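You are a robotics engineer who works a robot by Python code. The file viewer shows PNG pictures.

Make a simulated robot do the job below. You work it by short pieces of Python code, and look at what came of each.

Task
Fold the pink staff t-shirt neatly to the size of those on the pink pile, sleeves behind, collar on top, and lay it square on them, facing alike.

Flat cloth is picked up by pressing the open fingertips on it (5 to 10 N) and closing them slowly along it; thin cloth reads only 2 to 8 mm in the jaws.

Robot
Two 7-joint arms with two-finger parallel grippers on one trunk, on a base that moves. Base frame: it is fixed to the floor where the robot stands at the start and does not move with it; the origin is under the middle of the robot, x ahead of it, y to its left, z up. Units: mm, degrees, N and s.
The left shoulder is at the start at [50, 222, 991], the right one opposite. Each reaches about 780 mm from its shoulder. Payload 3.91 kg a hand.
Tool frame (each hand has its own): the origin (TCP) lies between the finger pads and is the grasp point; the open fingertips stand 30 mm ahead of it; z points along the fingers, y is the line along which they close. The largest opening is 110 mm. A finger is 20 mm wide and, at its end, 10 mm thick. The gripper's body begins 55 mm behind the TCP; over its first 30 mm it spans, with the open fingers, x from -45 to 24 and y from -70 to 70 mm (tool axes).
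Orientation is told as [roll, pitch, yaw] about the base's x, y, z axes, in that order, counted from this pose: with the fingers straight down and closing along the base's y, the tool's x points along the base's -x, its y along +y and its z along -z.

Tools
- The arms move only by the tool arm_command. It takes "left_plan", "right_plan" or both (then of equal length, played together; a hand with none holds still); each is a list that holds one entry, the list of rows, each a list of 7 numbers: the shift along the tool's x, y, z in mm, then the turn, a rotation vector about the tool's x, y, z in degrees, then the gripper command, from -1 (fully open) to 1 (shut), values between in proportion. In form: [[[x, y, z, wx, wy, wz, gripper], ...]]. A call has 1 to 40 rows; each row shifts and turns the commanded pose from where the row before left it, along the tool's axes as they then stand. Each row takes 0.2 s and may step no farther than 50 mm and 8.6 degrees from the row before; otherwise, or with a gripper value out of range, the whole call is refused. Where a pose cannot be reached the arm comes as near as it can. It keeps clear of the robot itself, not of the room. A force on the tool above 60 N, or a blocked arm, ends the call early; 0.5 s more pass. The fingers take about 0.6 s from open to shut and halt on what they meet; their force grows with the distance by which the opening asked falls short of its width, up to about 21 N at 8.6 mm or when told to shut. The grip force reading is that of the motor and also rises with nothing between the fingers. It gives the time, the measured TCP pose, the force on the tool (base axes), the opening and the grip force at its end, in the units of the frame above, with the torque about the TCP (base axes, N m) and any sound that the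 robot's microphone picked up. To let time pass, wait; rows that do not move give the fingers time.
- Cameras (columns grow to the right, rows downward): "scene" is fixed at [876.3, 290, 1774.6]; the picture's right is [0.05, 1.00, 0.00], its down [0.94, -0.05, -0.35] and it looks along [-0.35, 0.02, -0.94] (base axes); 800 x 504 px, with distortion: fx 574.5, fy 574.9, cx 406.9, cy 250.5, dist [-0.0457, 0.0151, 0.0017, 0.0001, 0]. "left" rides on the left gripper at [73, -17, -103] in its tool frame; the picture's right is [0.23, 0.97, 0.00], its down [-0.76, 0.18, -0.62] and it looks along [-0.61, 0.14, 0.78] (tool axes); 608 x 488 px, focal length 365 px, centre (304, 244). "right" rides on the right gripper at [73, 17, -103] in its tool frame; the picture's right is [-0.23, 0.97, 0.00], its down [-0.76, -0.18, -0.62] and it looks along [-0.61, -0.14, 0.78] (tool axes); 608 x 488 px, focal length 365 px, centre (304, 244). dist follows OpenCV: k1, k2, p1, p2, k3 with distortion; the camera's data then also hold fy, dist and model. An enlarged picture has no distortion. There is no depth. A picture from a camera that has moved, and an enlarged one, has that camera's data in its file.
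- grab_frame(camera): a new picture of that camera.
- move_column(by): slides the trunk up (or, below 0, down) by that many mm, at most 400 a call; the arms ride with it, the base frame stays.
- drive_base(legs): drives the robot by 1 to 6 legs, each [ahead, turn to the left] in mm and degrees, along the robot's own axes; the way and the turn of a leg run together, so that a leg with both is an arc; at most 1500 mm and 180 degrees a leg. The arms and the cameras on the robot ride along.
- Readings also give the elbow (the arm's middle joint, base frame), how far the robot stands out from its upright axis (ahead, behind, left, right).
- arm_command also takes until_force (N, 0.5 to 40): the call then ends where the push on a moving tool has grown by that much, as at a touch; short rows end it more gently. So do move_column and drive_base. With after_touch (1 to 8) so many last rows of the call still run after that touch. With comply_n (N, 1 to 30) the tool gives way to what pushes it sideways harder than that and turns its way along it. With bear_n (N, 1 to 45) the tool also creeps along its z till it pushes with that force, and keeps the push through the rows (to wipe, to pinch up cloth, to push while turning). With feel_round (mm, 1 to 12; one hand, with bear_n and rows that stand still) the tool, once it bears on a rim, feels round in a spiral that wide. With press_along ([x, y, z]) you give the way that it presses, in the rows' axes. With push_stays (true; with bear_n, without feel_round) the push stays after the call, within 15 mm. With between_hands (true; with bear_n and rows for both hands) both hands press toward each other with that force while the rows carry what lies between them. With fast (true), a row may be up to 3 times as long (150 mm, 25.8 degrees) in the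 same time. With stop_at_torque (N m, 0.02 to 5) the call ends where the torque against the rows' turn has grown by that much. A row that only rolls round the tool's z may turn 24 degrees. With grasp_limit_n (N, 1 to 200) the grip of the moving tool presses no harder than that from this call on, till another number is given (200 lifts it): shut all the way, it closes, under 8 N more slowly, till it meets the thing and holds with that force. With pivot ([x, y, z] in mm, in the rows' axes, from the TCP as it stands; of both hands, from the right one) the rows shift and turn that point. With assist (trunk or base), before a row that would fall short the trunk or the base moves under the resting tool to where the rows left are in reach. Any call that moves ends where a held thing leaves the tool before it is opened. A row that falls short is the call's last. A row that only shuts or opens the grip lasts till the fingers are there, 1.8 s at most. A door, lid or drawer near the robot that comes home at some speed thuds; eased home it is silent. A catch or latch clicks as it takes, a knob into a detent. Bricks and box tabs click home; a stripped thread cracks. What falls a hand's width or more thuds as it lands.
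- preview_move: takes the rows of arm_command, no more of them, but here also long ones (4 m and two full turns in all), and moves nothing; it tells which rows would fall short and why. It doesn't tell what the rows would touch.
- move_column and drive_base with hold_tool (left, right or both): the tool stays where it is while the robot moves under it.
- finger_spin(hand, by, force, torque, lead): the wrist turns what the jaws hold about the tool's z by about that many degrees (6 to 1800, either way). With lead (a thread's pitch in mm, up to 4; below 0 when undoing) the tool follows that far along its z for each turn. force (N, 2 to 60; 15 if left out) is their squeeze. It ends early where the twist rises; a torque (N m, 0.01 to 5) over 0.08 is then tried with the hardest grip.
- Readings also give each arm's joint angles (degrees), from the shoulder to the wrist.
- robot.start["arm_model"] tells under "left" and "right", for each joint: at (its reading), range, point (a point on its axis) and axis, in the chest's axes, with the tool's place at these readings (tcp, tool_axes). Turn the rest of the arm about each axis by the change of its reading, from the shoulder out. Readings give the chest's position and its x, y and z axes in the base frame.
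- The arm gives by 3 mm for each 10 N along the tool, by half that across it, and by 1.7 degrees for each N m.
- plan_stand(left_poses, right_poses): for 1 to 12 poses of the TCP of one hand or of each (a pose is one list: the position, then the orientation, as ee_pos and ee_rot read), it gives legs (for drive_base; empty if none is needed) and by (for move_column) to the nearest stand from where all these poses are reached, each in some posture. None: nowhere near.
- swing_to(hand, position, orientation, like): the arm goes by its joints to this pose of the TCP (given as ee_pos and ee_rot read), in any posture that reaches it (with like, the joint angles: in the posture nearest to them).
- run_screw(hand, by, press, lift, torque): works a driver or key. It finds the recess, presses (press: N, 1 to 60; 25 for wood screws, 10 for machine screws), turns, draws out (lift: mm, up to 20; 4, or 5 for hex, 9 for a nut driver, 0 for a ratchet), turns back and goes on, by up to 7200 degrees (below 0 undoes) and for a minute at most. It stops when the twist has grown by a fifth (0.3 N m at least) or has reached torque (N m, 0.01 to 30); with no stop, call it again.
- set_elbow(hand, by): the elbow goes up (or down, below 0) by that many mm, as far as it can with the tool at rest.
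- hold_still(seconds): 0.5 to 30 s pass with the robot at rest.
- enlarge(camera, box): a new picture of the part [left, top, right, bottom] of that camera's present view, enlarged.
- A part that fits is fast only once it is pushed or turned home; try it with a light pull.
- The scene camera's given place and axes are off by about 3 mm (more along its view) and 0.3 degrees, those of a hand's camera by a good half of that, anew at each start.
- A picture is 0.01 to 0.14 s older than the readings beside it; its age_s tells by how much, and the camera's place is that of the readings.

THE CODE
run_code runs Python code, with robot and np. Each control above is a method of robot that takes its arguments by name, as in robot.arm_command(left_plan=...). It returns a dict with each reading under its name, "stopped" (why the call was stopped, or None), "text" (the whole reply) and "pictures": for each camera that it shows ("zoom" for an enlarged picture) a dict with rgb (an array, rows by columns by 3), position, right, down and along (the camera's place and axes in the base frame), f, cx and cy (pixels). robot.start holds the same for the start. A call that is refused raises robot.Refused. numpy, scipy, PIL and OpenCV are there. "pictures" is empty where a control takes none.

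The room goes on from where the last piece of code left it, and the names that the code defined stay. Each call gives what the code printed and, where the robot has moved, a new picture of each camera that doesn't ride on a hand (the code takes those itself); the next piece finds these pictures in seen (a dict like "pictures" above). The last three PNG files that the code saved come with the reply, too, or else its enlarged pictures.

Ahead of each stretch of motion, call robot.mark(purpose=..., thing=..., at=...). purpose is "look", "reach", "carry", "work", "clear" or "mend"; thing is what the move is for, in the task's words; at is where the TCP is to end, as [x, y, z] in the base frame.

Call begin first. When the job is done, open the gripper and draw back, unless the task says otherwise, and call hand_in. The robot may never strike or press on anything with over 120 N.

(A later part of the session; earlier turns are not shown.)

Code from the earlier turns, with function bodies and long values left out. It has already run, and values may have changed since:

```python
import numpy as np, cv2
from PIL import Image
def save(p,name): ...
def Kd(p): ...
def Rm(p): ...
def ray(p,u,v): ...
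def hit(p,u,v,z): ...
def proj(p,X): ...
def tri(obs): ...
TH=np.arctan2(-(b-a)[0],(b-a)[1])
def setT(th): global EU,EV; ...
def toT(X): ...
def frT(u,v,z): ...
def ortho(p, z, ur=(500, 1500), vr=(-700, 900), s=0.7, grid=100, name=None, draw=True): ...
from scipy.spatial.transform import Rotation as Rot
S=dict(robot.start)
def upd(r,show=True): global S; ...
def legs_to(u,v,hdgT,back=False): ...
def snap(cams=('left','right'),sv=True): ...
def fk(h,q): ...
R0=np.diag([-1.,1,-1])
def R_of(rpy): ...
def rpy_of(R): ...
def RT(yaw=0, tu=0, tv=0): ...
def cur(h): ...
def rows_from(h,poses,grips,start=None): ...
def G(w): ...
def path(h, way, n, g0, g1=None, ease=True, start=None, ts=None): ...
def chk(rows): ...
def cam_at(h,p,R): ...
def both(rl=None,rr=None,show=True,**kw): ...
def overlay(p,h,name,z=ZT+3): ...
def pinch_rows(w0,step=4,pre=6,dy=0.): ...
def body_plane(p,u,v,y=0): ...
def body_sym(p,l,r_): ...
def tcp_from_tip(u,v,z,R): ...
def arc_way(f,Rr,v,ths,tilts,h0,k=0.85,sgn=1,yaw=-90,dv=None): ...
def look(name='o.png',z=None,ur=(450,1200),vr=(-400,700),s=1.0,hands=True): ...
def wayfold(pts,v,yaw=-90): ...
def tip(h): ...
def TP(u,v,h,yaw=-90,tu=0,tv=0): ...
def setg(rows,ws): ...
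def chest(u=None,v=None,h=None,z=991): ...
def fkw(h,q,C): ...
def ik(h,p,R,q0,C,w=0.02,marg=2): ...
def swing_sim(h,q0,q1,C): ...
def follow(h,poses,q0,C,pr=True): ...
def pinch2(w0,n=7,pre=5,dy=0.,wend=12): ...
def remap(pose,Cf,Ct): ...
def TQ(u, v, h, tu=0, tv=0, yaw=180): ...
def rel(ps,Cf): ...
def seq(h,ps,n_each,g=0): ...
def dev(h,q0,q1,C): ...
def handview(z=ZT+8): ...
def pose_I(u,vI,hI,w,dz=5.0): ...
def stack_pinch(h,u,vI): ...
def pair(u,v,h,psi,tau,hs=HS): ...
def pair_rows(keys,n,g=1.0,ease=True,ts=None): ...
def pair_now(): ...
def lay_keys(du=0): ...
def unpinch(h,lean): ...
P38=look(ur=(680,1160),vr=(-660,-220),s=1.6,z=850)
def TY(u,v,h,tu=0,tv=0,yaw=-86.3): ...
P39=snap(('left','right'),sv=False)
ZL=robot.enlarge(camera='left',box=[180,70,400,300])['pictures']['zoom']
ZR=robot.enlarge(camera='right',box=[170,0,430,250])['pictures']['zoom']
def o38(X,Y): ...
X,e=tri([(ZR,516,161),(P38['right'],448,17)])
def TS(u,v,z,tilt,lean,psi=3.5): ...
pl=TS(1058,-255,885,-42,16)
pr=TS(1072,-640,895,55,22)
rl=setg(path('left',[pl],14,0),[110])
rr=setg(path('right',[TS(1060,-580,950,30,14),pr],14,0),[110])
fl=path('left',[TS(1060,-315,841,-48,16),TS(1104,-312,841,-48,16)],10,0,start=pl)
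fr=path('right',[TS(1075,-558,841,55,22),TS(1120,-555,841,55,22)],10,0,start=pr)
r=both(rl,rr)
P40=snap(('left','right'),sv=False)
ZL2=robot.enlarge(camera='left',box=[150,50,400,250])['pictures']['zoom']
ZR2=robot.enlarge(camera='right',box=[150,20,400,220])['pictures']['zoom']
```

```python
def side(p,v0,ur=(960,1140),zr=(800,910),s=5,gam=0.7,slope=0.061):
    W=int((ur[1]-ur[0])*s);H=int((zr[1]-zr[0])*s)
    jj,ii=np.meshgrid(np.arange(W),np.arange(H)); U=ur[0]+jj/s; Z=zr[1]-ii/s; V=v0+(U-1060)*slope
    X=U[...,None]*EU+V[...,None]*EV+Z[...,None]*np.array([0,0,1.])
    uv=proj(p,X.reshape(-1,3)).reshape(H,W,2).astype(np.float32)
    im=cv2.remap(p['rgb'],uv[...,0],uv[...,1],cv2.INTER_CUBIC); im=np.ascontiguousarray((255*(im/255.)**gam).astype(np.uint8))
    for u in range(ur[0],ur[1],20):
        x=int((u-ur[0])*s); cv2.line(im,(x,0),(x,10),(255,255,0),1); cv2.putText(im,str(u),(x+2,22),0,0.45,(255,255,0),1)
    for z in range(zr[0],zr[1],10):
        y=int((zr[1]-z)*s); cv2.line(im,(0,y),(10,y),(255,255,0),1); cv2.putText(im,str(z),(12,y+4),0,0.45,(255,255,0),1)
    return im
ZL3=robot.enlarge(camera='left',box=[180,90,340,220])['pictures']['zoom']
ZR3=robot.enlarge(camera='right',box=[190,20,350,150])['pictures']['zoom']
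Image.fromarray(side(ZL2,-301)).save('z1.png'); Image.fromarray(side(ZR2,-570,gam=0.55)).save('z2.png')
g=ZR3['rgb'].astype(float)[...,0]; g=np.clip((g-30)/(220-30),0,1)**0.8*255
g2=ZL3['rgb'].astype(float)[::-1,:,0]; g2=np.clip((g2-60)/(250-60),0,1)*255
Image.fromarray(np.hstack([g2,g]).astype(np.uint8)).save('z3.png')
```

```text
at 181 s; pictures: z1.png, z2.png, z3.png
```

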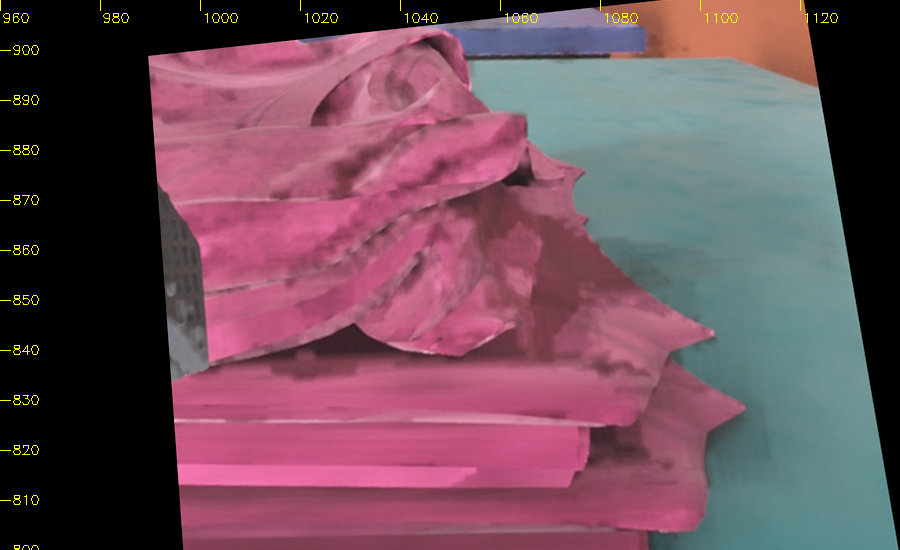

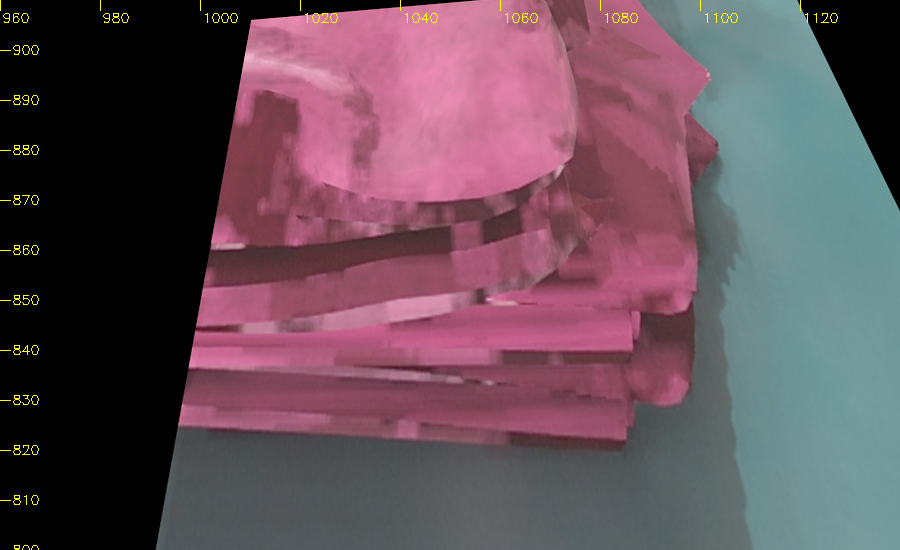

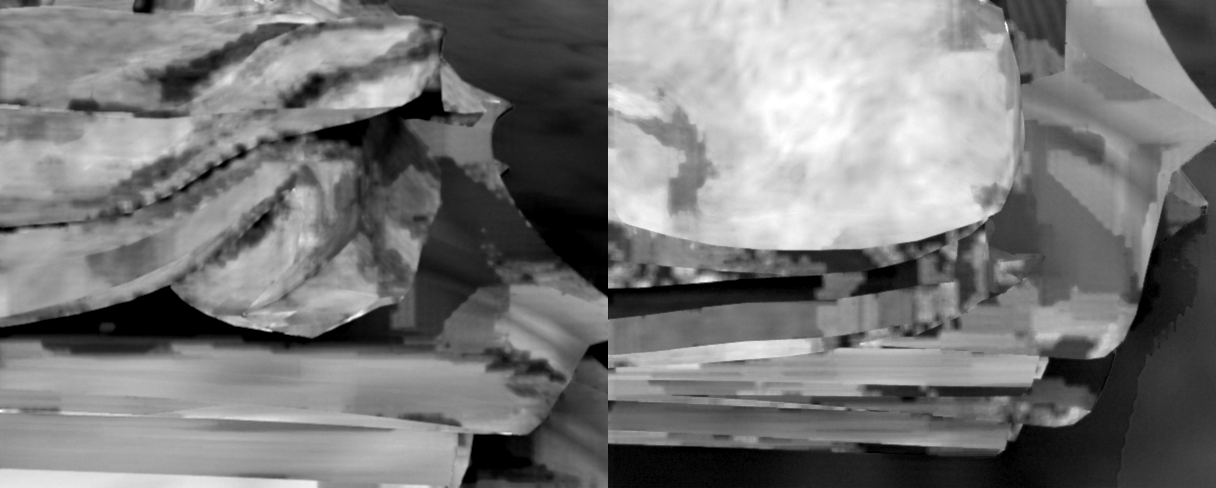

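```python
w=[TS(1078,-278,874,-50,14),TS(1076,-311,867,-55,13),TS(1065,-317,860,-55,13)]
rl=setg(path('left',w,11,0,ts=[0,1.6,2.5,3]),[80,50,25,0]); print(chk(rl))
print(robot.preview_move(left_plan=[rl+path('left',[TS(1065,-317,848,-55,13),TS(1104,-315,848,-55,13)],8,1,start=w[-1])])['text'])
robot.mark(purpose='mend',thing='pink staff t-shirt (ruck at the hem)',at=list(TS(1104,-315,848,-55,13)[0]))
r=both(rl,None); assert r is not None
P41=snap(('left',),sv=False); print(tip('left'))
ZL2=robot.enlarge(camera='left',box=[180,60,430,260])['pictures']['zoom']
Image.fromarray(side(ZL2,-305,zr=(810,900))).save('z1.png'); Image.fromarray(ZL2['rgb'][::-1]).save('z2.png')
```

```text
(13.1, 1.9)
every row is in reach
t 183.5 stopped: None
  left T [1059.6 -293.   876.8] rot [22.0, -52.9, -86.5] F [0.3, -1.1, -3.0] w 0.0 g 16.1 q [71.9, 36.5, -74.7, 59.6, 127.7, -59.9, -88.2] elb [ 750.8  -53.  1007. ]
  right T [1066.2 -664.7  910.6] rot [35.5, 49.2, -40.8] F [2.0, 0.6, -2.3] w 110.0 g 0.1 q [74.2, 40.0, -69.8, 48.3, -48.9, 74.4, -107.5] elb [ 745.5 -835.5 1021. ]
  base T [ 463.1 -434.4] hdg -0.1 chest z 1079.7 out [670.0, 290.0, 450.0, 470.0]
[1065.2 -317.3  860. ]
at 184 s; pictures: scene, z1.png, z2.png
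```

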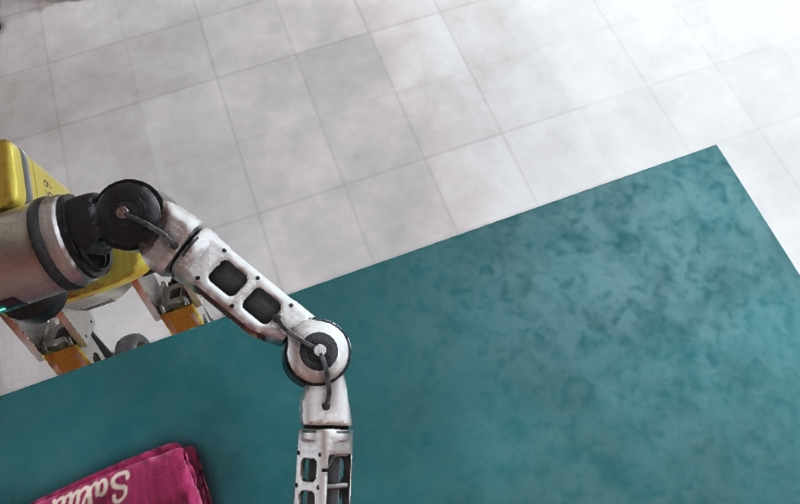

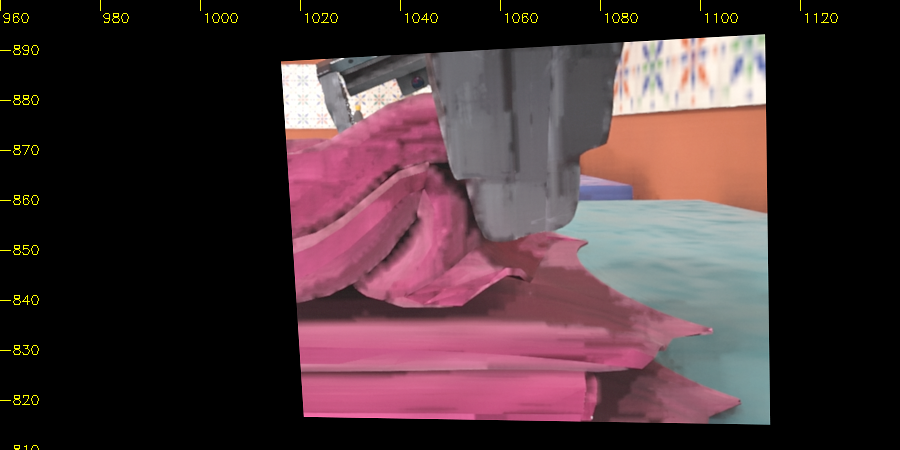

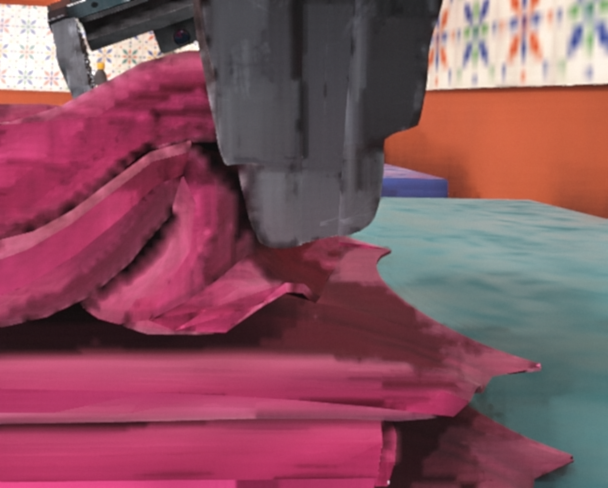

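```python
p,R=cur('left'); dn=R.T@np.array([0,0,-1.])
def trow(R,d,g=1.0): return [float(x) for x in R.T@frT(*d)]+[0.,0.,0.,g]
rl=[trow(R,(-1.5,0,-3))]+[trow(R,(0,0,0))]*5+[trow(R,(s,s*0.06,0)) for s in (2,4,5,5,5,5,5,4,3)]+[trow(R,(0,0,0))]
r=upd(robot.arm_command(left_plan=[rl],bear_n=4.5,press_along=[float(x) for x in dn])); print(tip('left'),r.get('left_mean force'))
P42=snap(('left','right'),sv=False); Image.fromarray(np.hstack([P42['left']['rgb'][::-1],P42['right']['rgb']])).save('hands.png')
ZL2=robot.enlarge(camera='left',box=[80,40,430,280])['pictures']['zoom']
Image.fromarray(side(ZL2,-303,zr=(810,900))).save('z1.png')
```

```text
t 187.1 stopped: None
  left T [1094.6 -291.5  866.9] rot [22.1, -53.4, -87.0] F [-2.8, -2.9, 4.6] w 0.0 g 17.0 q [73.0, 25.8, -71.8, 38.4, 128.2, -67.7, -97.1] elb [ 776.5 -100.9 1005. ]
  right T [1065.5 -664.9  911.2] rot [35.6, 49.1, -40.8] F [1.6, 1.9, -1.1] w 110.0 g 0.0 q [74.2, 40.0, -69.8, 48.3, -48.9, 74.4, -107.5] elb [ 745.5 -835.5 1021. ]
  base T [ 463.1 -434.5] hdg -0.1 chest z 1079.7 out [680.0, 290.0, 400.0, 470.0]
[1099.9 -315.9  850.3] None
at 188 s; pictures: scene, hands.png, z1.png
```

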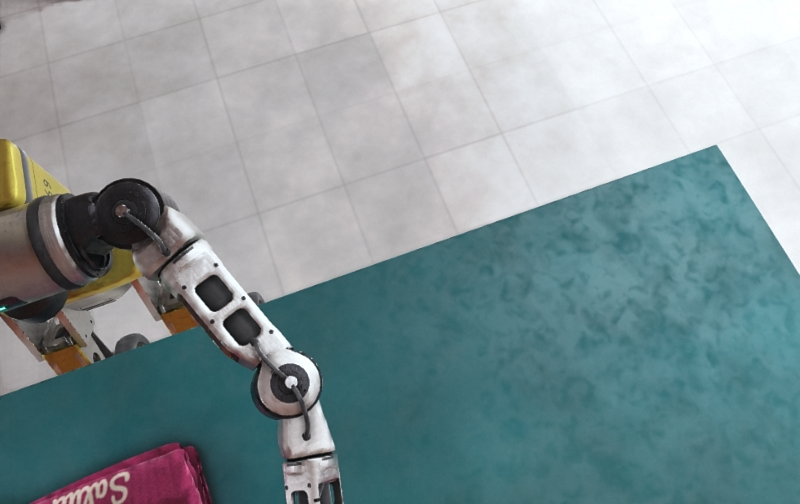

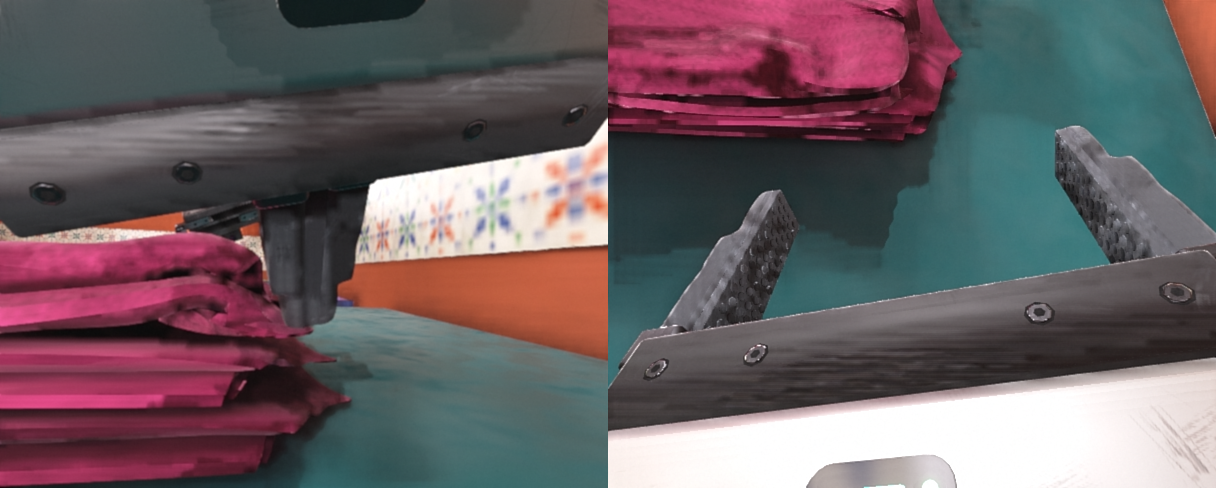

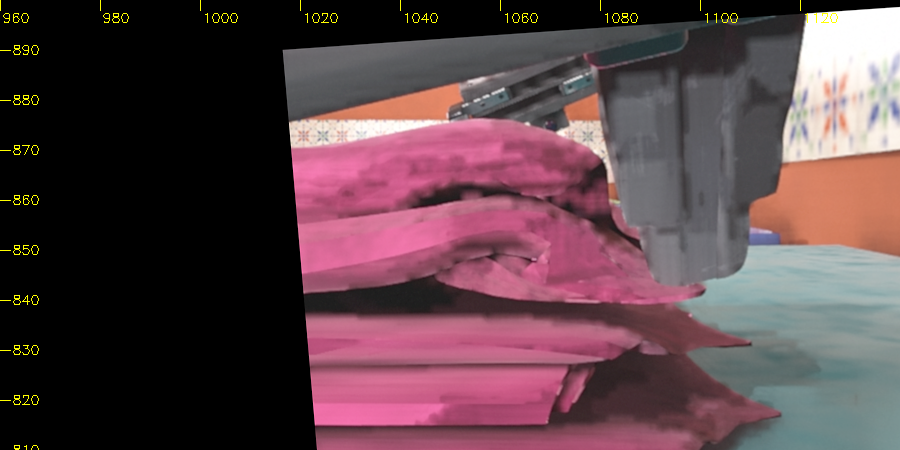

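```python
p,R=cur('left'); dn=R.T@np.array([0,0,-1.])
rl=[trow(R,(s,s*0.06,0)) for s in (2,3,4,3)]+[trow(R,(0,0,0))]
pv=robot.preview_move(left_plan=[rl])['text']; print(pv)
r=upd(robot.arm_command(left_plan=[rl],bear_n=4.5,press_along=[float(x) for x in dn]),False); print(tip('left'),S['left_wrist_force'])
t=tip('left')
w=[TS(t[0]+1,t[1]+4,864,-55,14),TS(1118,-285,872,-56,18)]
rl=path('left',w,5,1); r=both(rl,None); assert r is not None
P43=snap(('left','right','scene'),sv=False); Image.fromarray(np.hstack([P43['left']['rgb'][::-1],P43['right']['rgb']])).save('hands.png')
ZL2=robot.enlarge(camera='left',box=[60,40,360,260])['pictures']['zoom']; Image.fromarray(ZL2['rgb'][::-1]).save('z2.png')
ortho(P43['scene'],850,ur=(740,880),vr=(-600,-260),s=2.5,grid=50,name='o.png');
```

```text
every row is in reach
[1113.5 -313.4  843.9] [1.4, -0.3, -1.9]
t 194.7 stopped: None
  left T [1110.8 -261.   887.9] rot [30.3, -52.2, -94.0] F [1.2, -0.7, -3.1] w 0.0 g 16.7 q [75.2, 24.7, -68.1, 30.2, 127.6, -72.2, -104.9] elb [ 782.  -106.8 1016. ]
  right T [1066.2 -664.7  910.6] rot [35.5, 49.2, -40.8] F [1.5, -1.4, -1.3] w 110.0 g 0.1 q [74.2, 40.0, -69.8, 48.3, -48.9, 74.4, -107.5] elb [ 745.5 -835.5 1021. ]
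  base T [ 463.1 -434.4] hdg -0.1 chest z 1079.7 out [700.0, 290.0, 390.0, 470.0]
at 195 s; pictures: scene, hands.png, z2.png, o.png
```

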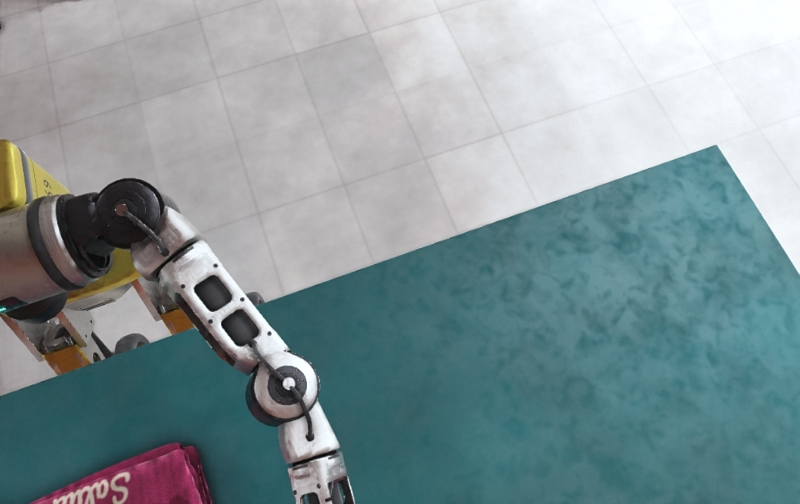

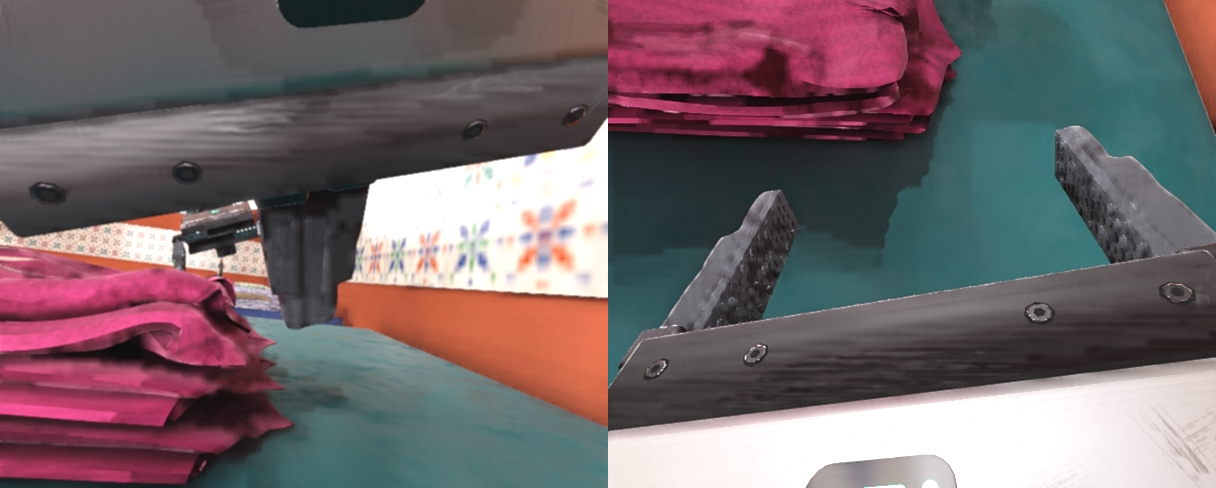

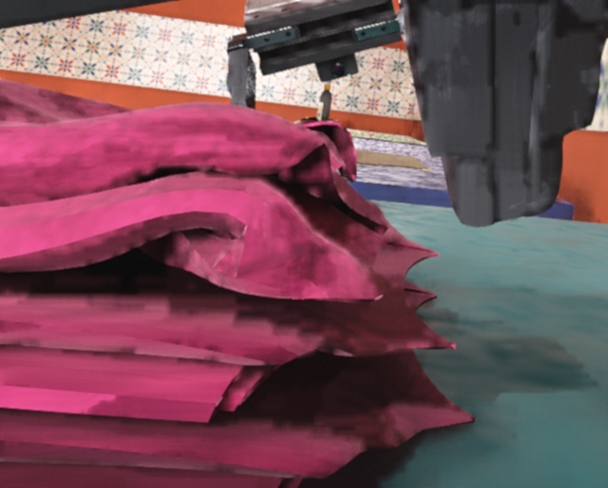

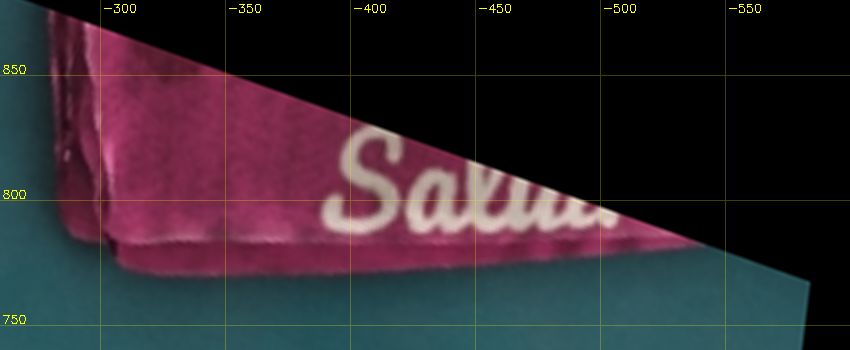

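```python
def TS2(u,v,z,tilt,lean,yaw,psi=3.5):
    R=(Rot.from_rotvec([0,0,TH+np.radians(psi)])*Rot.from_rotvec(np.radians([0,-lean,0]))*Rot.from_rotvec(np.radians([tilt,0,0]))*Rot.from_rotvec([0,0,np.radians(yaw)])).as_matrix()@R0
    return (tcp_from_tip(u,v,z,R),R)
w=[TS2(1080,-632,888,55,20,-180),TS2(1092,-608,872,55,17,-270)]
rr=setg(path('right',w,24,0,ts=[0,1,2],ease=False),[100,85,70,55,40,25,10,0]); print(chk(rr))
robot.mark(purpose='mend',thing='pink staff t-shirt (ruck at the hem)',at=list(TS2(1115,-556,849,55,17,-270)[0]))
r=both(None,rr); assert r is not None
P44=snap(('right',),sv=False); Image.fromarray(P44['right']['rgb'][::-1,::-1]).save('hands.png')
print(proj(P44['right'],[frT(1060,-570,850)]))
ZR2=robot.enlarge(camera='right',box=[230,50,480,250])['pictures']['zoom']
Image.fromarray(side(ZR2,-568,zr=(810,900),gam=0.55)).save('z1.png')
```

```text
(3.4, 7.7)
t 199.8 stopped: None
  left T [1111.  -261.2  888. ] rot [30.3, -52.2, -94.0] F [0.7, -0.8, -2.8] w 0.0 g 16.9 q [75.2, 24.6, -68.2, 30.1, 127.6, -72.2, -104.8] elb [ 782.  -106.8 1016. ]
  right T [1089.1 -632.8  888.8] rot [-27.8, -51.8, 133.4] F [0.3, 0.2, -0.9] w 0.0 g 15.4 q [80.7, 27.6, -88.7, 29.1, -33.6, 77.4, 67.8] elb [ 782.1 -778.9 1036. ]
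  base T [ 463.1 -434.4] hdg -0.1 chest z 1079.6 out [700.0, 290.0, 390.0, 410.0]
[[378.1 151. ]]
at 200 s; pictures: scene, hands.png, z1.png
```

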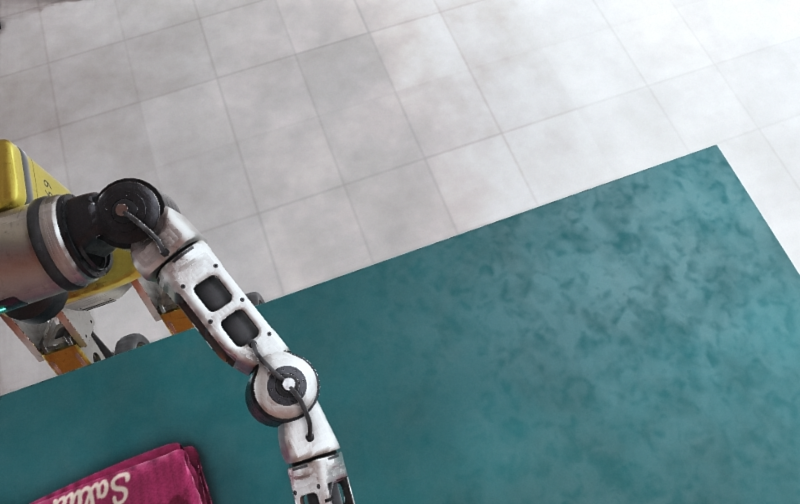

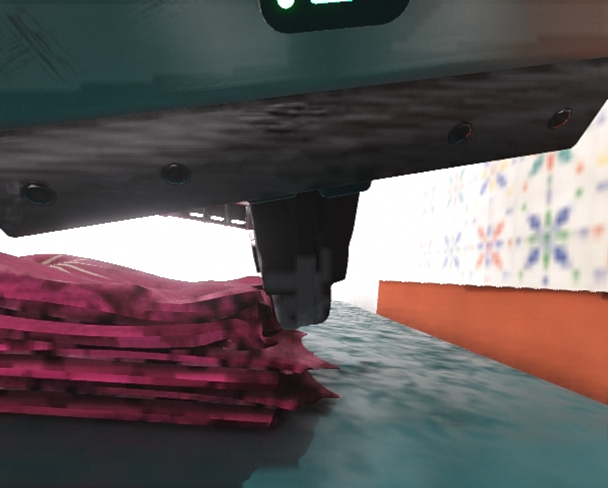

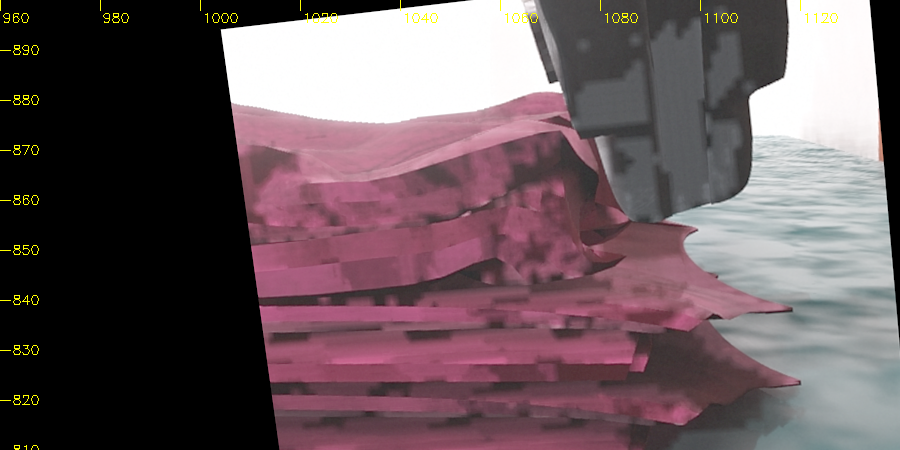

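```python
def sp(u,z,v0=-568): return proj(P44['right'],[frT(u,v0+(u-1060)*0.061,z)])[0]
for nm,a,b in (('hem tip',(1085.4,848.6),(434,257)),('side edge low',(1040,843.5),(240,343)),('shoulder corner',(1071,874),(385,214))):
    X,e=tri([(P44['right'],*sp(*a)),(ZR3,*b)]); print(nm,toT(X),e)
ZR4=robot.enlarge(camera='right',box=[290,100,400,190])['pictures']['zoom']
g=ZR4['rgb'][::-1,::-1].astype(float); g=np.clip(g/170,0,1)**0.7*255; Image.fromarray(g.astype(np.uint8)).save('z1.png')
ortho(P39['right'],843,ur=(1020,1150),vr=(-610,-450),s=4.5,grid=20,name='z2.png');
```

```text
hem tip [1087.3 -547.2  845.6] [1.5, 1.5]
side edge low [1048.3 -571.5  846.7] [8.0, 8.0]
shoulder corner [1072.6 -566.4  874.5] [1.7, 1.7]
at 200 s; pictures: z1.png, z2.png
```

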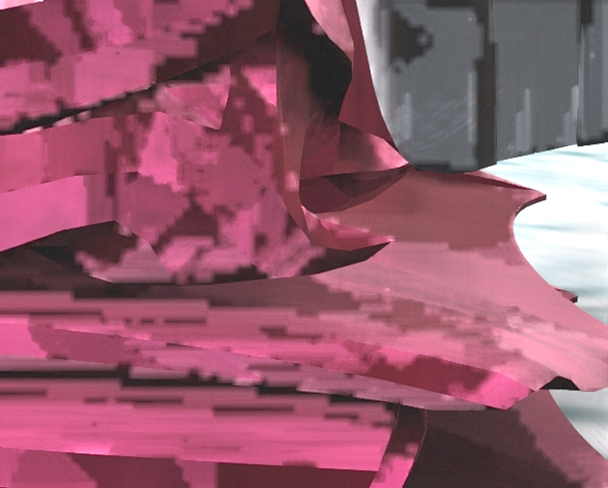

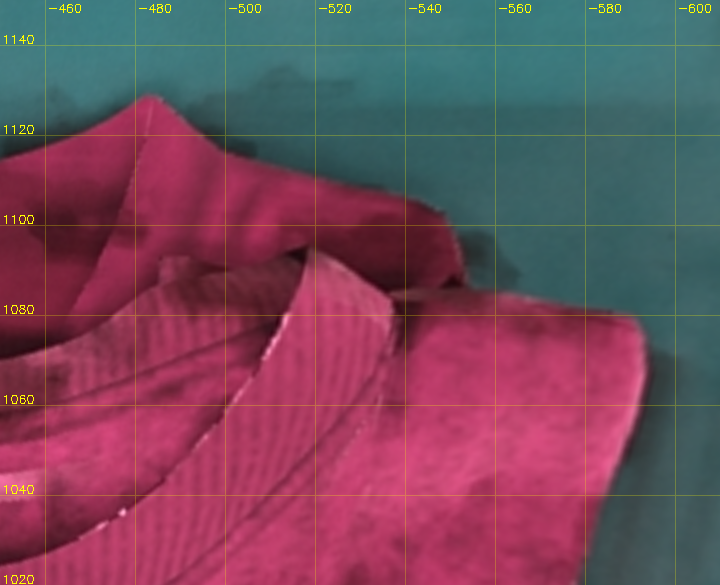

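```python
w=[TS2(1099,-565,869,52,17,-270),TS2(1096,-538,865,50,16,-270),TS2(1088,-535,860,50,16,-270)]
rr=path('right',w,8,1,ts=[0,1.2,2.2,2.8]); print(chk(rr))
print(robot.preview_move(right_plan=[rr+path('right',[TS2(1087,-535,849,50,16,-270),TS2(1119,-535,849,50,16,-270)],8,1,start=w[-1])])['text'])
r=both(None,rr); assert r is not None
print(tip('right'))
ZR2=robot.enlarge(camera='right',box=[220,70,440,246])['pictures']['zoom']
Image.fromarray(side(ZR2,-546,zr=(820,890),ur=(1020,1130),s=8,gam=0.5)).save('z1.png')
```

```text
(14.2, 1.0)
every row is in reach
t 201.8 stopped: None
  left T [1111.  -261.4  888.1] rot [30.3, -52.2, -94.0] F [1.3, -0.5, -2.6] w 0.0 g 16.2 q [75.1, 24.5, -68.1, 30.0, 127.6, -72.2, -105.0] elb [ 782.  -106.8 1016. ]
  right T [1084.1 -557.8  878.1] rot [-24.5, -47.3, 129.3] F [-0.3, -1.5, -1.4] w 0.0 g 15.3 q [83.8, 27.4, -96.8, 46.1, -35.1, 60.7, 78.6] elb [ 783.7 -777.3 1048. ]
  base T [ 463.1 -434.4] hdg -0.1 chest z 1080.4 out [700.0, 290.0, 390.0, 400.0]
[1088.2 -534.6  859.6]
at 202 s; pictures: scene, z1.png
```

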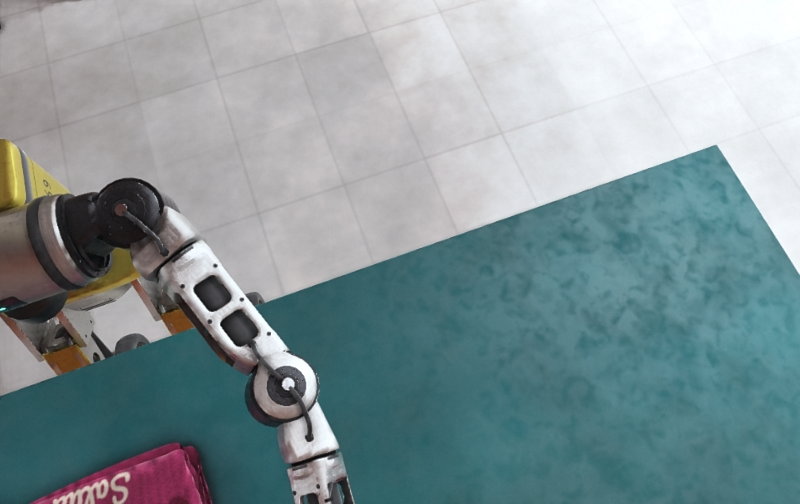

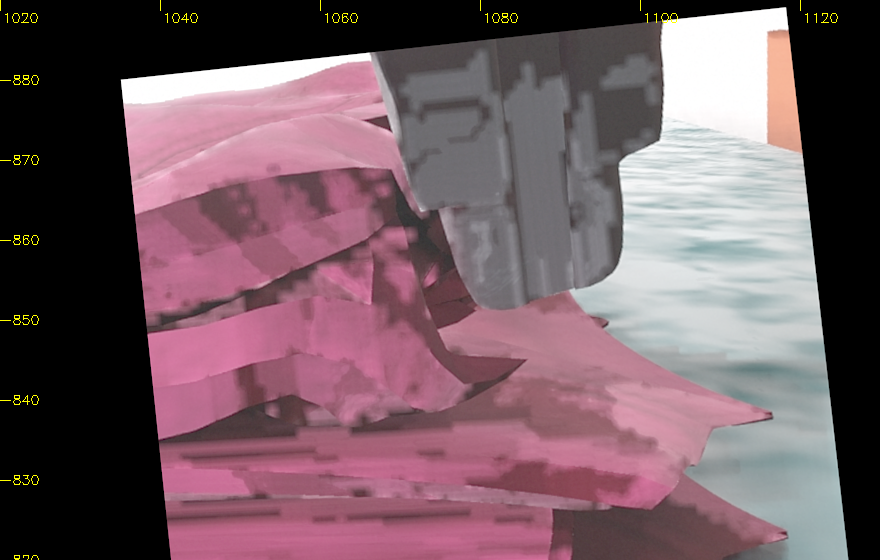

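```python
p,R=cur('right'); dn=R.T@np.array([0,0,-1.])
rr=[trow(R,(-4,-1.5,-3))]+[trow(R,(0,0,0))]*5+[trow(R,(s,-s*0.12,0)) for s in (2,4,5,5,5,5,4,2)]+[trow(R,(0,0,0))]
r=upd(robot.arm_command(right_plan=[rr],bear_n=4.5,press_along=[float(x) for x in dn]),False); print(tip('right'),S['right_wrist_force'],r['stopped'])
ZR2=robot.enlarge(camera='right',box=[240,60,520,284])['pictures']['zoom']
Image.fromarray(side(ZR2,-552,zr=(820,890),ur=(1010,1140),s=7,gam=0.5)).save('z1.png')
ortho(snap(('scene',),sv=False)['scene'],850,ur=(740,880),vr=(-600,-260),s=2.5,grid=50,name='o.png');
```

```text
[1114.2 -539.5  845.8] [-4.3, -1.9, 4.0] None
at 205 s; pictures: scene, z1.png, o.png
```

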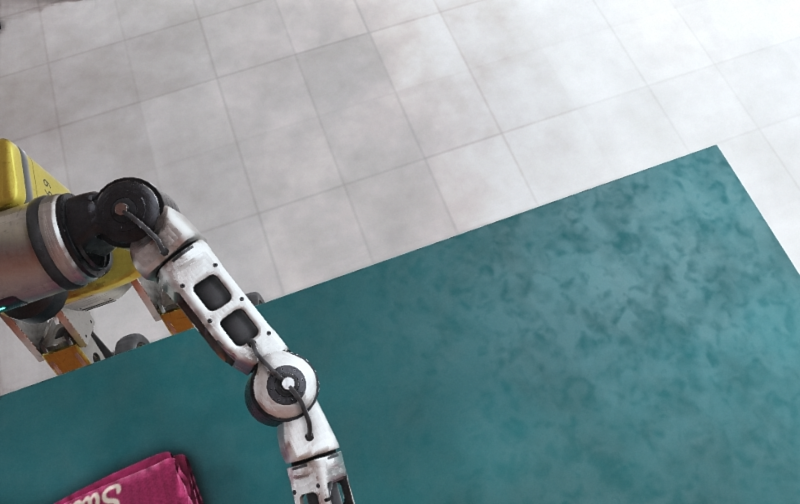

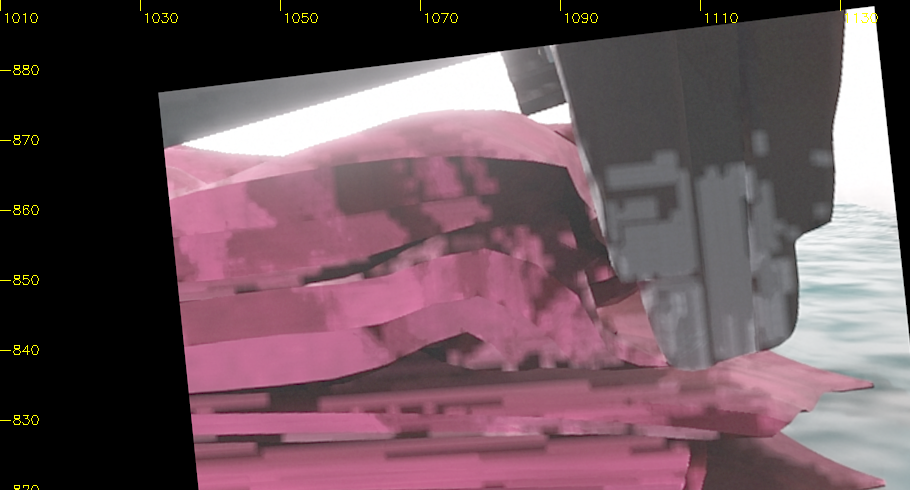

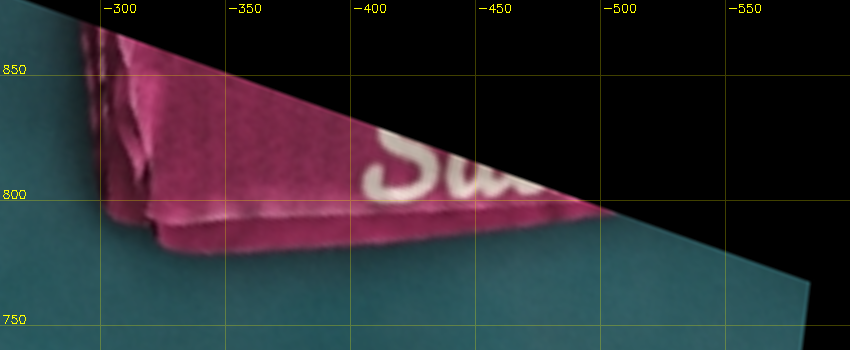

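```python
t=tip('right')
wr=[TS2(t[0]+1,t[1]-4,866,50,17,-270),TS2(1105,-590,915,42,17,-270),TS2(1010,-640,1030,18,10,-270)]
wl=[TS(1095,-262,915,-45,16),TS(975,-265,1060,-14,6)]
rr=setg(path('right',wr,13,0,ts=[0,0.5,1.5,4]),[0,0,0,0,20,45,70,95,110]); rl=setg(path('left',wl,13,0,ts=[0,1.2,4]),[0,0,0,0,20,45,70,95,110]); print(chk(rl),chk(rr))
robot.mark(purpose='clear',thing='pink staff t-shirt (on the pile)',at=list(wl[-1][0]))
r=both(rl,rr); assert r is not None
P45=snap(('left','right'),sv=False); Image.fromarray(np.hstack([P45['left']['rgb'],P45['right']['rgb']])).save('hands.png')
a_=ortho(P45['left'],858,ur=(740,1170),vr=(-640,-250),s=1.6,grid=50); b_=ortho(P45['right'],858,ur=(740,1170),vr=(-640,-250),s=1.6,grid=50)
Image.fromarray(np.hstack([a_,b_])).save('o.png')
```

```text
(25.1, 4.4) (26.4, 3.8)
t 208.4 stopped: None
  left T [ 972.6 -258.5 1088.8] rot [6.2, -13.8, -70.5] F [-0.6, -1.6, 0.6] w 110.0 g 0.0 q [111.2, 38.2, -85.9, 78.2, 108.7, -95.8, -43.2] elb [ 739.6  -45.2 1170. ]
  right T [1006.4 -649.3 1055.8] rot [-10.7, -17.1, 114.3] F [-0.6, -0.8, -1.1] w 109.9 g 0.0 q [121.0, 40.1, -111.7, 73.6, -56.3, 79.2, 114.6] elb [ 722.1 -836.5 1197. ]
  base T [ 463.1 -434.4] hdg -0.1 chest z 1079.6 out [610.0, 290.0, 460.0, 470.0]
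at 208 s; pictures: scene, hands.png, o.png
```

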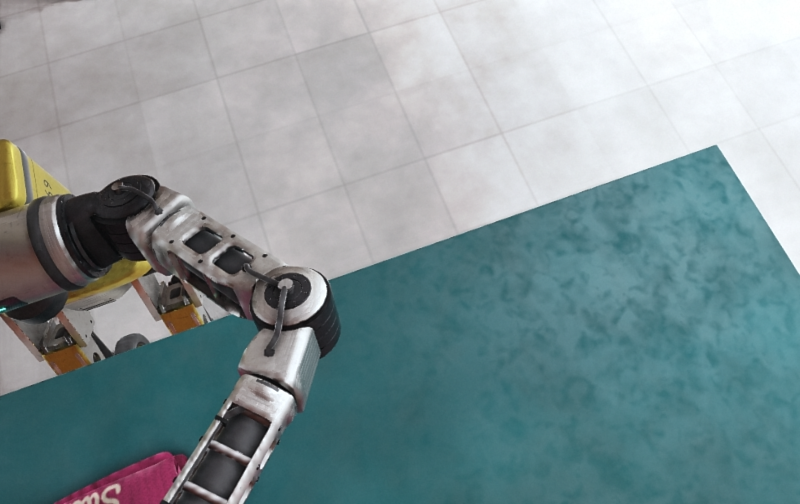

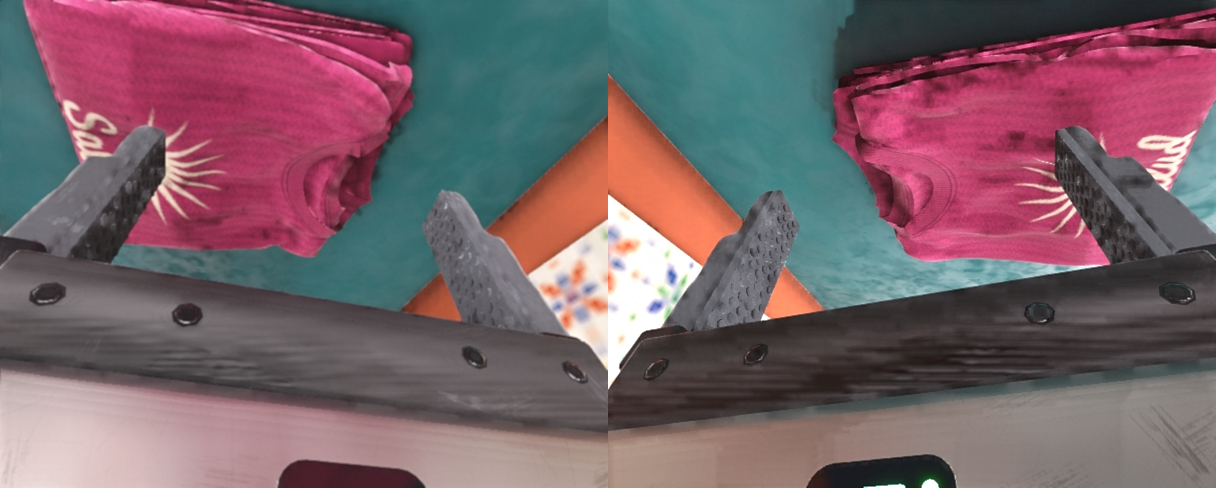

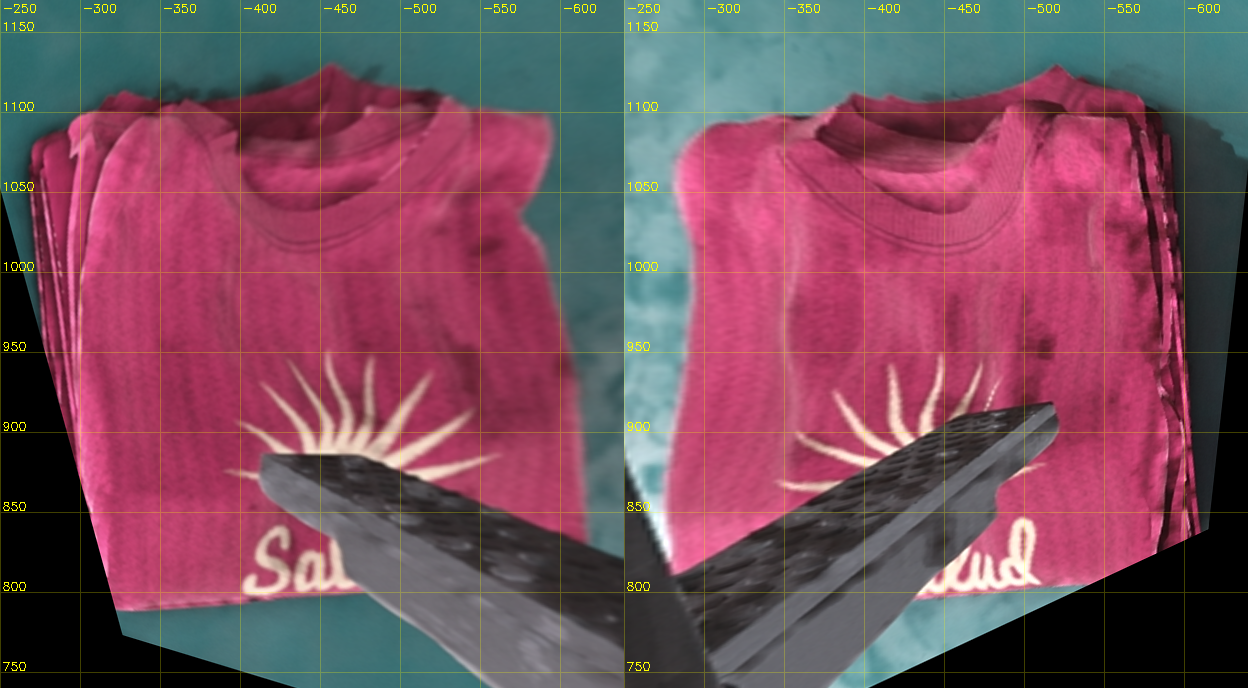

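```python
ZLa=robot.enlarge(camera='left',box=[20,0,420,280])['pictures']['zoom']; ZRa=robot.enlarge(camera='right',box=[210,0,608,280])['pictures']['zoom']
save(ZLa,'z1.png'); save(ZRa,'z2.png')
from scipy.ndimage import gaussian_filter as gf
zs=np.arange(830,905,1.5); sc=[]
def nrm(im):
    g=im[...,0].astype(float)+im[...,1]; d=gf(g,1.0)-gf(g,5); return d/np.sqrt(gf(d*d,8)+1)
for z in zs:
    a=nrm(ortho(ZLa,z,ur=(760,1160),vr=(-630,-260),s=1,draw=False)); b=nrm(ortho(ZRa,z,ur=(760,1160),vr=(-630,-260),s=1,draw=False))
    sc.append(gf(a*b,9))
sc=np.array(sc); H=zs[sc.argmax(0)]; Q=sc.max(0)
print('    ',' '.join('%4d'%v for v in range(-310,-600,-30)))
for u in range(1100,790,-25):
    print('%4d'%u,' '.join(('%4d'%H[1160-u,-260-v] if Q[1160-u,-260-v]>0.35 else '   .') for v in range(-310,-600,-30)))
```

```text
-310 -340 -370 -400 -430 -460 -490 -520 -550 -580
1100    .    .    .  852    .  840    .  858    .    .
1075  873    .    .    .  849    .    .    .    .  872
1050    .  869  867  876  857  854    .    .    .    .
1025  830    .  867    .  858    .    .    .    .  897
1000    .  890  851  836    .    .  830    .    .  846
 975    .  872  834  891    .    .  887    .    .  839
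 950  831  854  873    .    .    .  846  869    .    .
 925    .    .    .  843  891  885  879    .    .  878
 900    .    .    .  879  866    .  872  873    .    .
 875    .    .    .    .    .    .    .  876    .  857
 850  875    .    .    .    .    .    .    .    .    .
 825  873    .    .    .    .    .    .    .    .    .
 800    .    .    .    .  833  848  839    .    .    .
at 208 s; pictures: z1.png, z2.png
```

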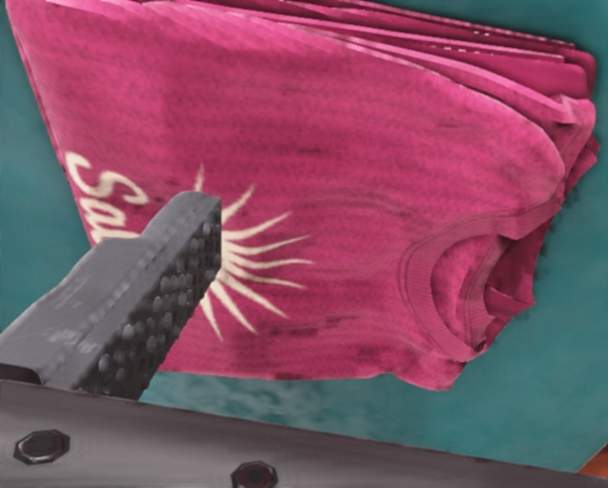

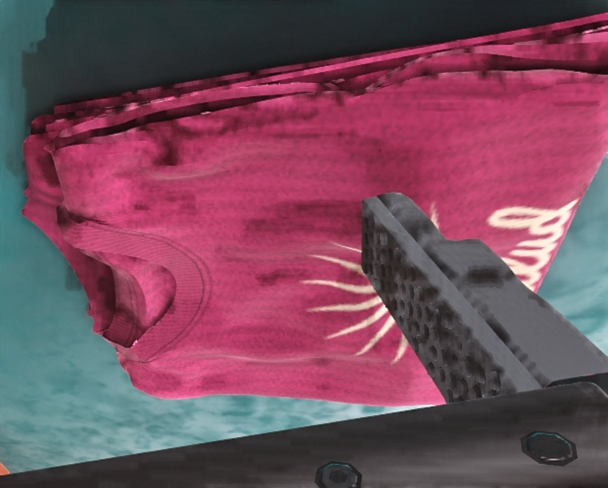

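```python
for nm,a,b in (('ray1',(202,166),(395,362)),('ray2',(255,186),(355,355)),('ray3',(290,212),(327,339)),('ray4',(308,238),(311,311)),('ray5',(314,261),(303,283)),('ray6',(304,290),(311,255)),('ray7',(285,317),(331,241)),('ray9',(220,338),(436,203)),
  ('front neck',(435,272),(176,290)),('neck seam',(400,272),(209,288)),('R shoulder',(448,389),(52,150)),('L shoulder',(558,160),(150,397)),('R neck tip',(489,346),(58,209)),('pile R tip',(535,303),(22,211))):
    X,e=tri([(ZLa,*a),(ZRa,*b)]); print(nm,toT(X),e)
print('fold L corner',toT(hit(P45['left'],30,5,850)),'L hem corner',toT(hit(ZLa,592,104,840)),'R hem',toT(hit(ZRa,45,140,842)))
print('R side',[toT(hit(ZRa,u,v,z))[:2] for u,v,z in((590,38,846),(400,60,846),(200,108,846),(590,72,868),(400,78,868),(200,115,868))])
print('L side',[toT(hit(ZLa,u,v,z))[:2] for u,v,z in((170,2,848),(400,45,848),(560,108,848),(200,12,868),(400,55,868),(530,120,868))])
print('pile top corners',toT(hit(ZLa,584,66,833))[:2],toT(hit(ZRa,30,138,830))[:2])
```

```text
ray1 [ 878.  -378.   878.2] [2.4, 2.4]
ray2 [ 907.6 -385.1  876.8] [2.4, 2.4]
ray3 [ 929.3 -401.3  873.8] [2.3, 2.3]
ray4 [ 942.6 -425.6  866.7] [2.3, 2.3]
ray5 [ 949.5 -450.   861.7] [2.0, 2.0]
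ray6 [ 946.2 -479.1  863.9] [1.3, 1.3]
ray7 [ 936.1 -501.   874.4] [0.2, 0.2]
ray9 [ 887.9 -531.5  880. ] [1.2, 1.2]
front neck [1038.9 -441.6  858.8] [2.2, 2.2]
neck seam [1013.5 -446.   861.1] [1.3, 1.3]
R shoulder [1091.1 -572.3  870.4] [1.2, 1.2]
L shoulder [1075.4 -320.   880.1] [3.6, 3.6]
R neck tip [1110.2 -517.7  855.7] [4.7, 4.7]
pile R tip [1150.9 -489.5  821.3] [2.3, 2.3]
fold L corner [ 789.3 -328.6  850. ] L hem corner [1101.3 -301.9  840. ] R hem [1103.9 -560.2  842. ]
R side [array([ 832.6, -592.8]), array([ 912.6, -590.9]), array([1010.2, -574.8]), array([ 837.5, -590.1]), array([ 916.3, -594.9]), array([1008.4, -584.7])]
L side [array([ 862. , -306.9]), array([ 978.5, -296.4]), array([1079.8, -305.8]), array([ 880.3, -298.8]), array([ 977.4, -292.9]), array([1057.6, -307.9])]
pile top corners [1088.3 -285.4] [1118.1 -554.4]
at 208 s; pictures: none, as the robot has not moved
```

```python
PSI=5.5
def TF(uI,vI,z,w,lean,yaw,sgn=1):
    # pose with the pinning finger's inner face at (uI,vI,z); the other finger lies toward sgn*u
    R=TS2(0,0,0,0,lean,yaw,psi=PSI)[1]; ax=frT(np.cos(np.radians(PSI)),np.sin(np.radians(PSI)),0)
    y=R[:,1]*np.sign(R[:,1]@ax)*sgn
    return (frT(uI,vI,z)+y*w/2-30*R[:,2],R)
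AL=(1000,-352); AR=(1020,-534)
rl=setg(path('left',[TF(AL[0]-3,AL[1]+10,935,12,3,-90),TF(*AL,878,12,3,-90)],10,0),[95,75,55,35,20,12])
rr=setg(path('right',[TF(AR[0]-3,AR[1]-12,935,12,3,-270),TF(*AR,878,12,3,-270)],10,0),[95,75,55,35,20,12]); print(chk(rl),chk(rr))
robot.mark(purpose='work',thing='pink staff t-shirt (smooth the collar end)',at=list(TF(*AL,847,100,3,-90)[0]))
r=both(rl,rr); assert r is not None
def iron(h,A,wend,lean,yaw,sgn=1,n=11,z0=878):
    ws=[12]*8+list(np.linspace(12,wend,n+1)[1:])+[wend]
    zs=[z0-7,z0-14,z0-20,z0-24]+[z0-24]*(len(ws)-4)
    return rows_from(h,[TF(A[0],A[1],z,w,lean,yaw,sgn) for z,w in zip(zs,ws)],[G(w) for w in ws])
rl=iron('left',AL,102,3,-90); rr=iron('right',AR,95,3,-270); print(chk(rl),chk(rr))
pv=robot.preview_move(left_plan=[rl],right_plan=[rr])['text']; print(pv); assert 'every row' in pv
r=upd(robot.arm_command(left_plan=[rl],right_plan=[rr],bear_n=4.5)); print(tip('left'),tip('right'))
P46=snap(('left','right','scene'),sv=False); Image.fromarray(np.hstack([P46['left']['rgb'],P46['right']['rgb']])).save('hands.png')
ortho(P46['scene'],850,ur=(740,880),vr=(-600,-260),s=2.5,grid=50,name='o.png');
```

```text
(25.3, 2.4) (23.7, 3.2)
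t 210.8 stopped: None
  left T [1004.2 -351.6  907.9] rot [2.8, 0.3, -67.2] F [-1.8, -0.3, -0.5] w 11.6 g 0.1 q [97.6, 17.6, -99.3, 69.5, 96.8, -84.8, -33.6] elb [ 799.1 -142.6 1114.1]
  right T [1024.6 -532.4  909.6] rot [-2.8, -0.2, 112.8] F [-0.4, -0.5, 1.0] w 12.1 g 0.0 q [108.0, 13.1, -120.6, 63.4, -63.3, 73.6, 127.1] elb [ 794.6 -709.4 1160. ]
  base T [ 463.1 -434.4] hdg -0.1 chest z 1078.9 out [620.0, 290.0, 360.0, 350.0]
(7.0, 0.4) (8.4, 0.3)
every row is in reach
t 215.2 stopped: None
  left T [1048.4 -347.4  880.1] rot [2.6, -0.2, -66.9] F [-5.4, 0.2, 2.7] w 102.1 g 1.2 q [92.5, 10.6, -98.2, 51.0, 95.1, -83.6, -44.4] elb [ 806.6 -178.5 1089. ]
  right T [1065.5 -529.7  881.7] rot [-3.0, 0.0, 113.0] F [-1.6, -1.4, 2.9] w 94.7 g 0.9 q [99.8, 5.3, -119.8, 43.2, -63.2, 75.7, 117.3] elb [ 807.5 -668.4 1120. ]
  base T [ 463.1 -434.4] hdg -0.1 chest z 1078.9 out [670.0, 290.0, 320.0, 310.0]
[1049.7 -347.3  850.1] [1067.  -529.6  851.7]
at 216 s; pictures: scene, hands.png, o.png
```

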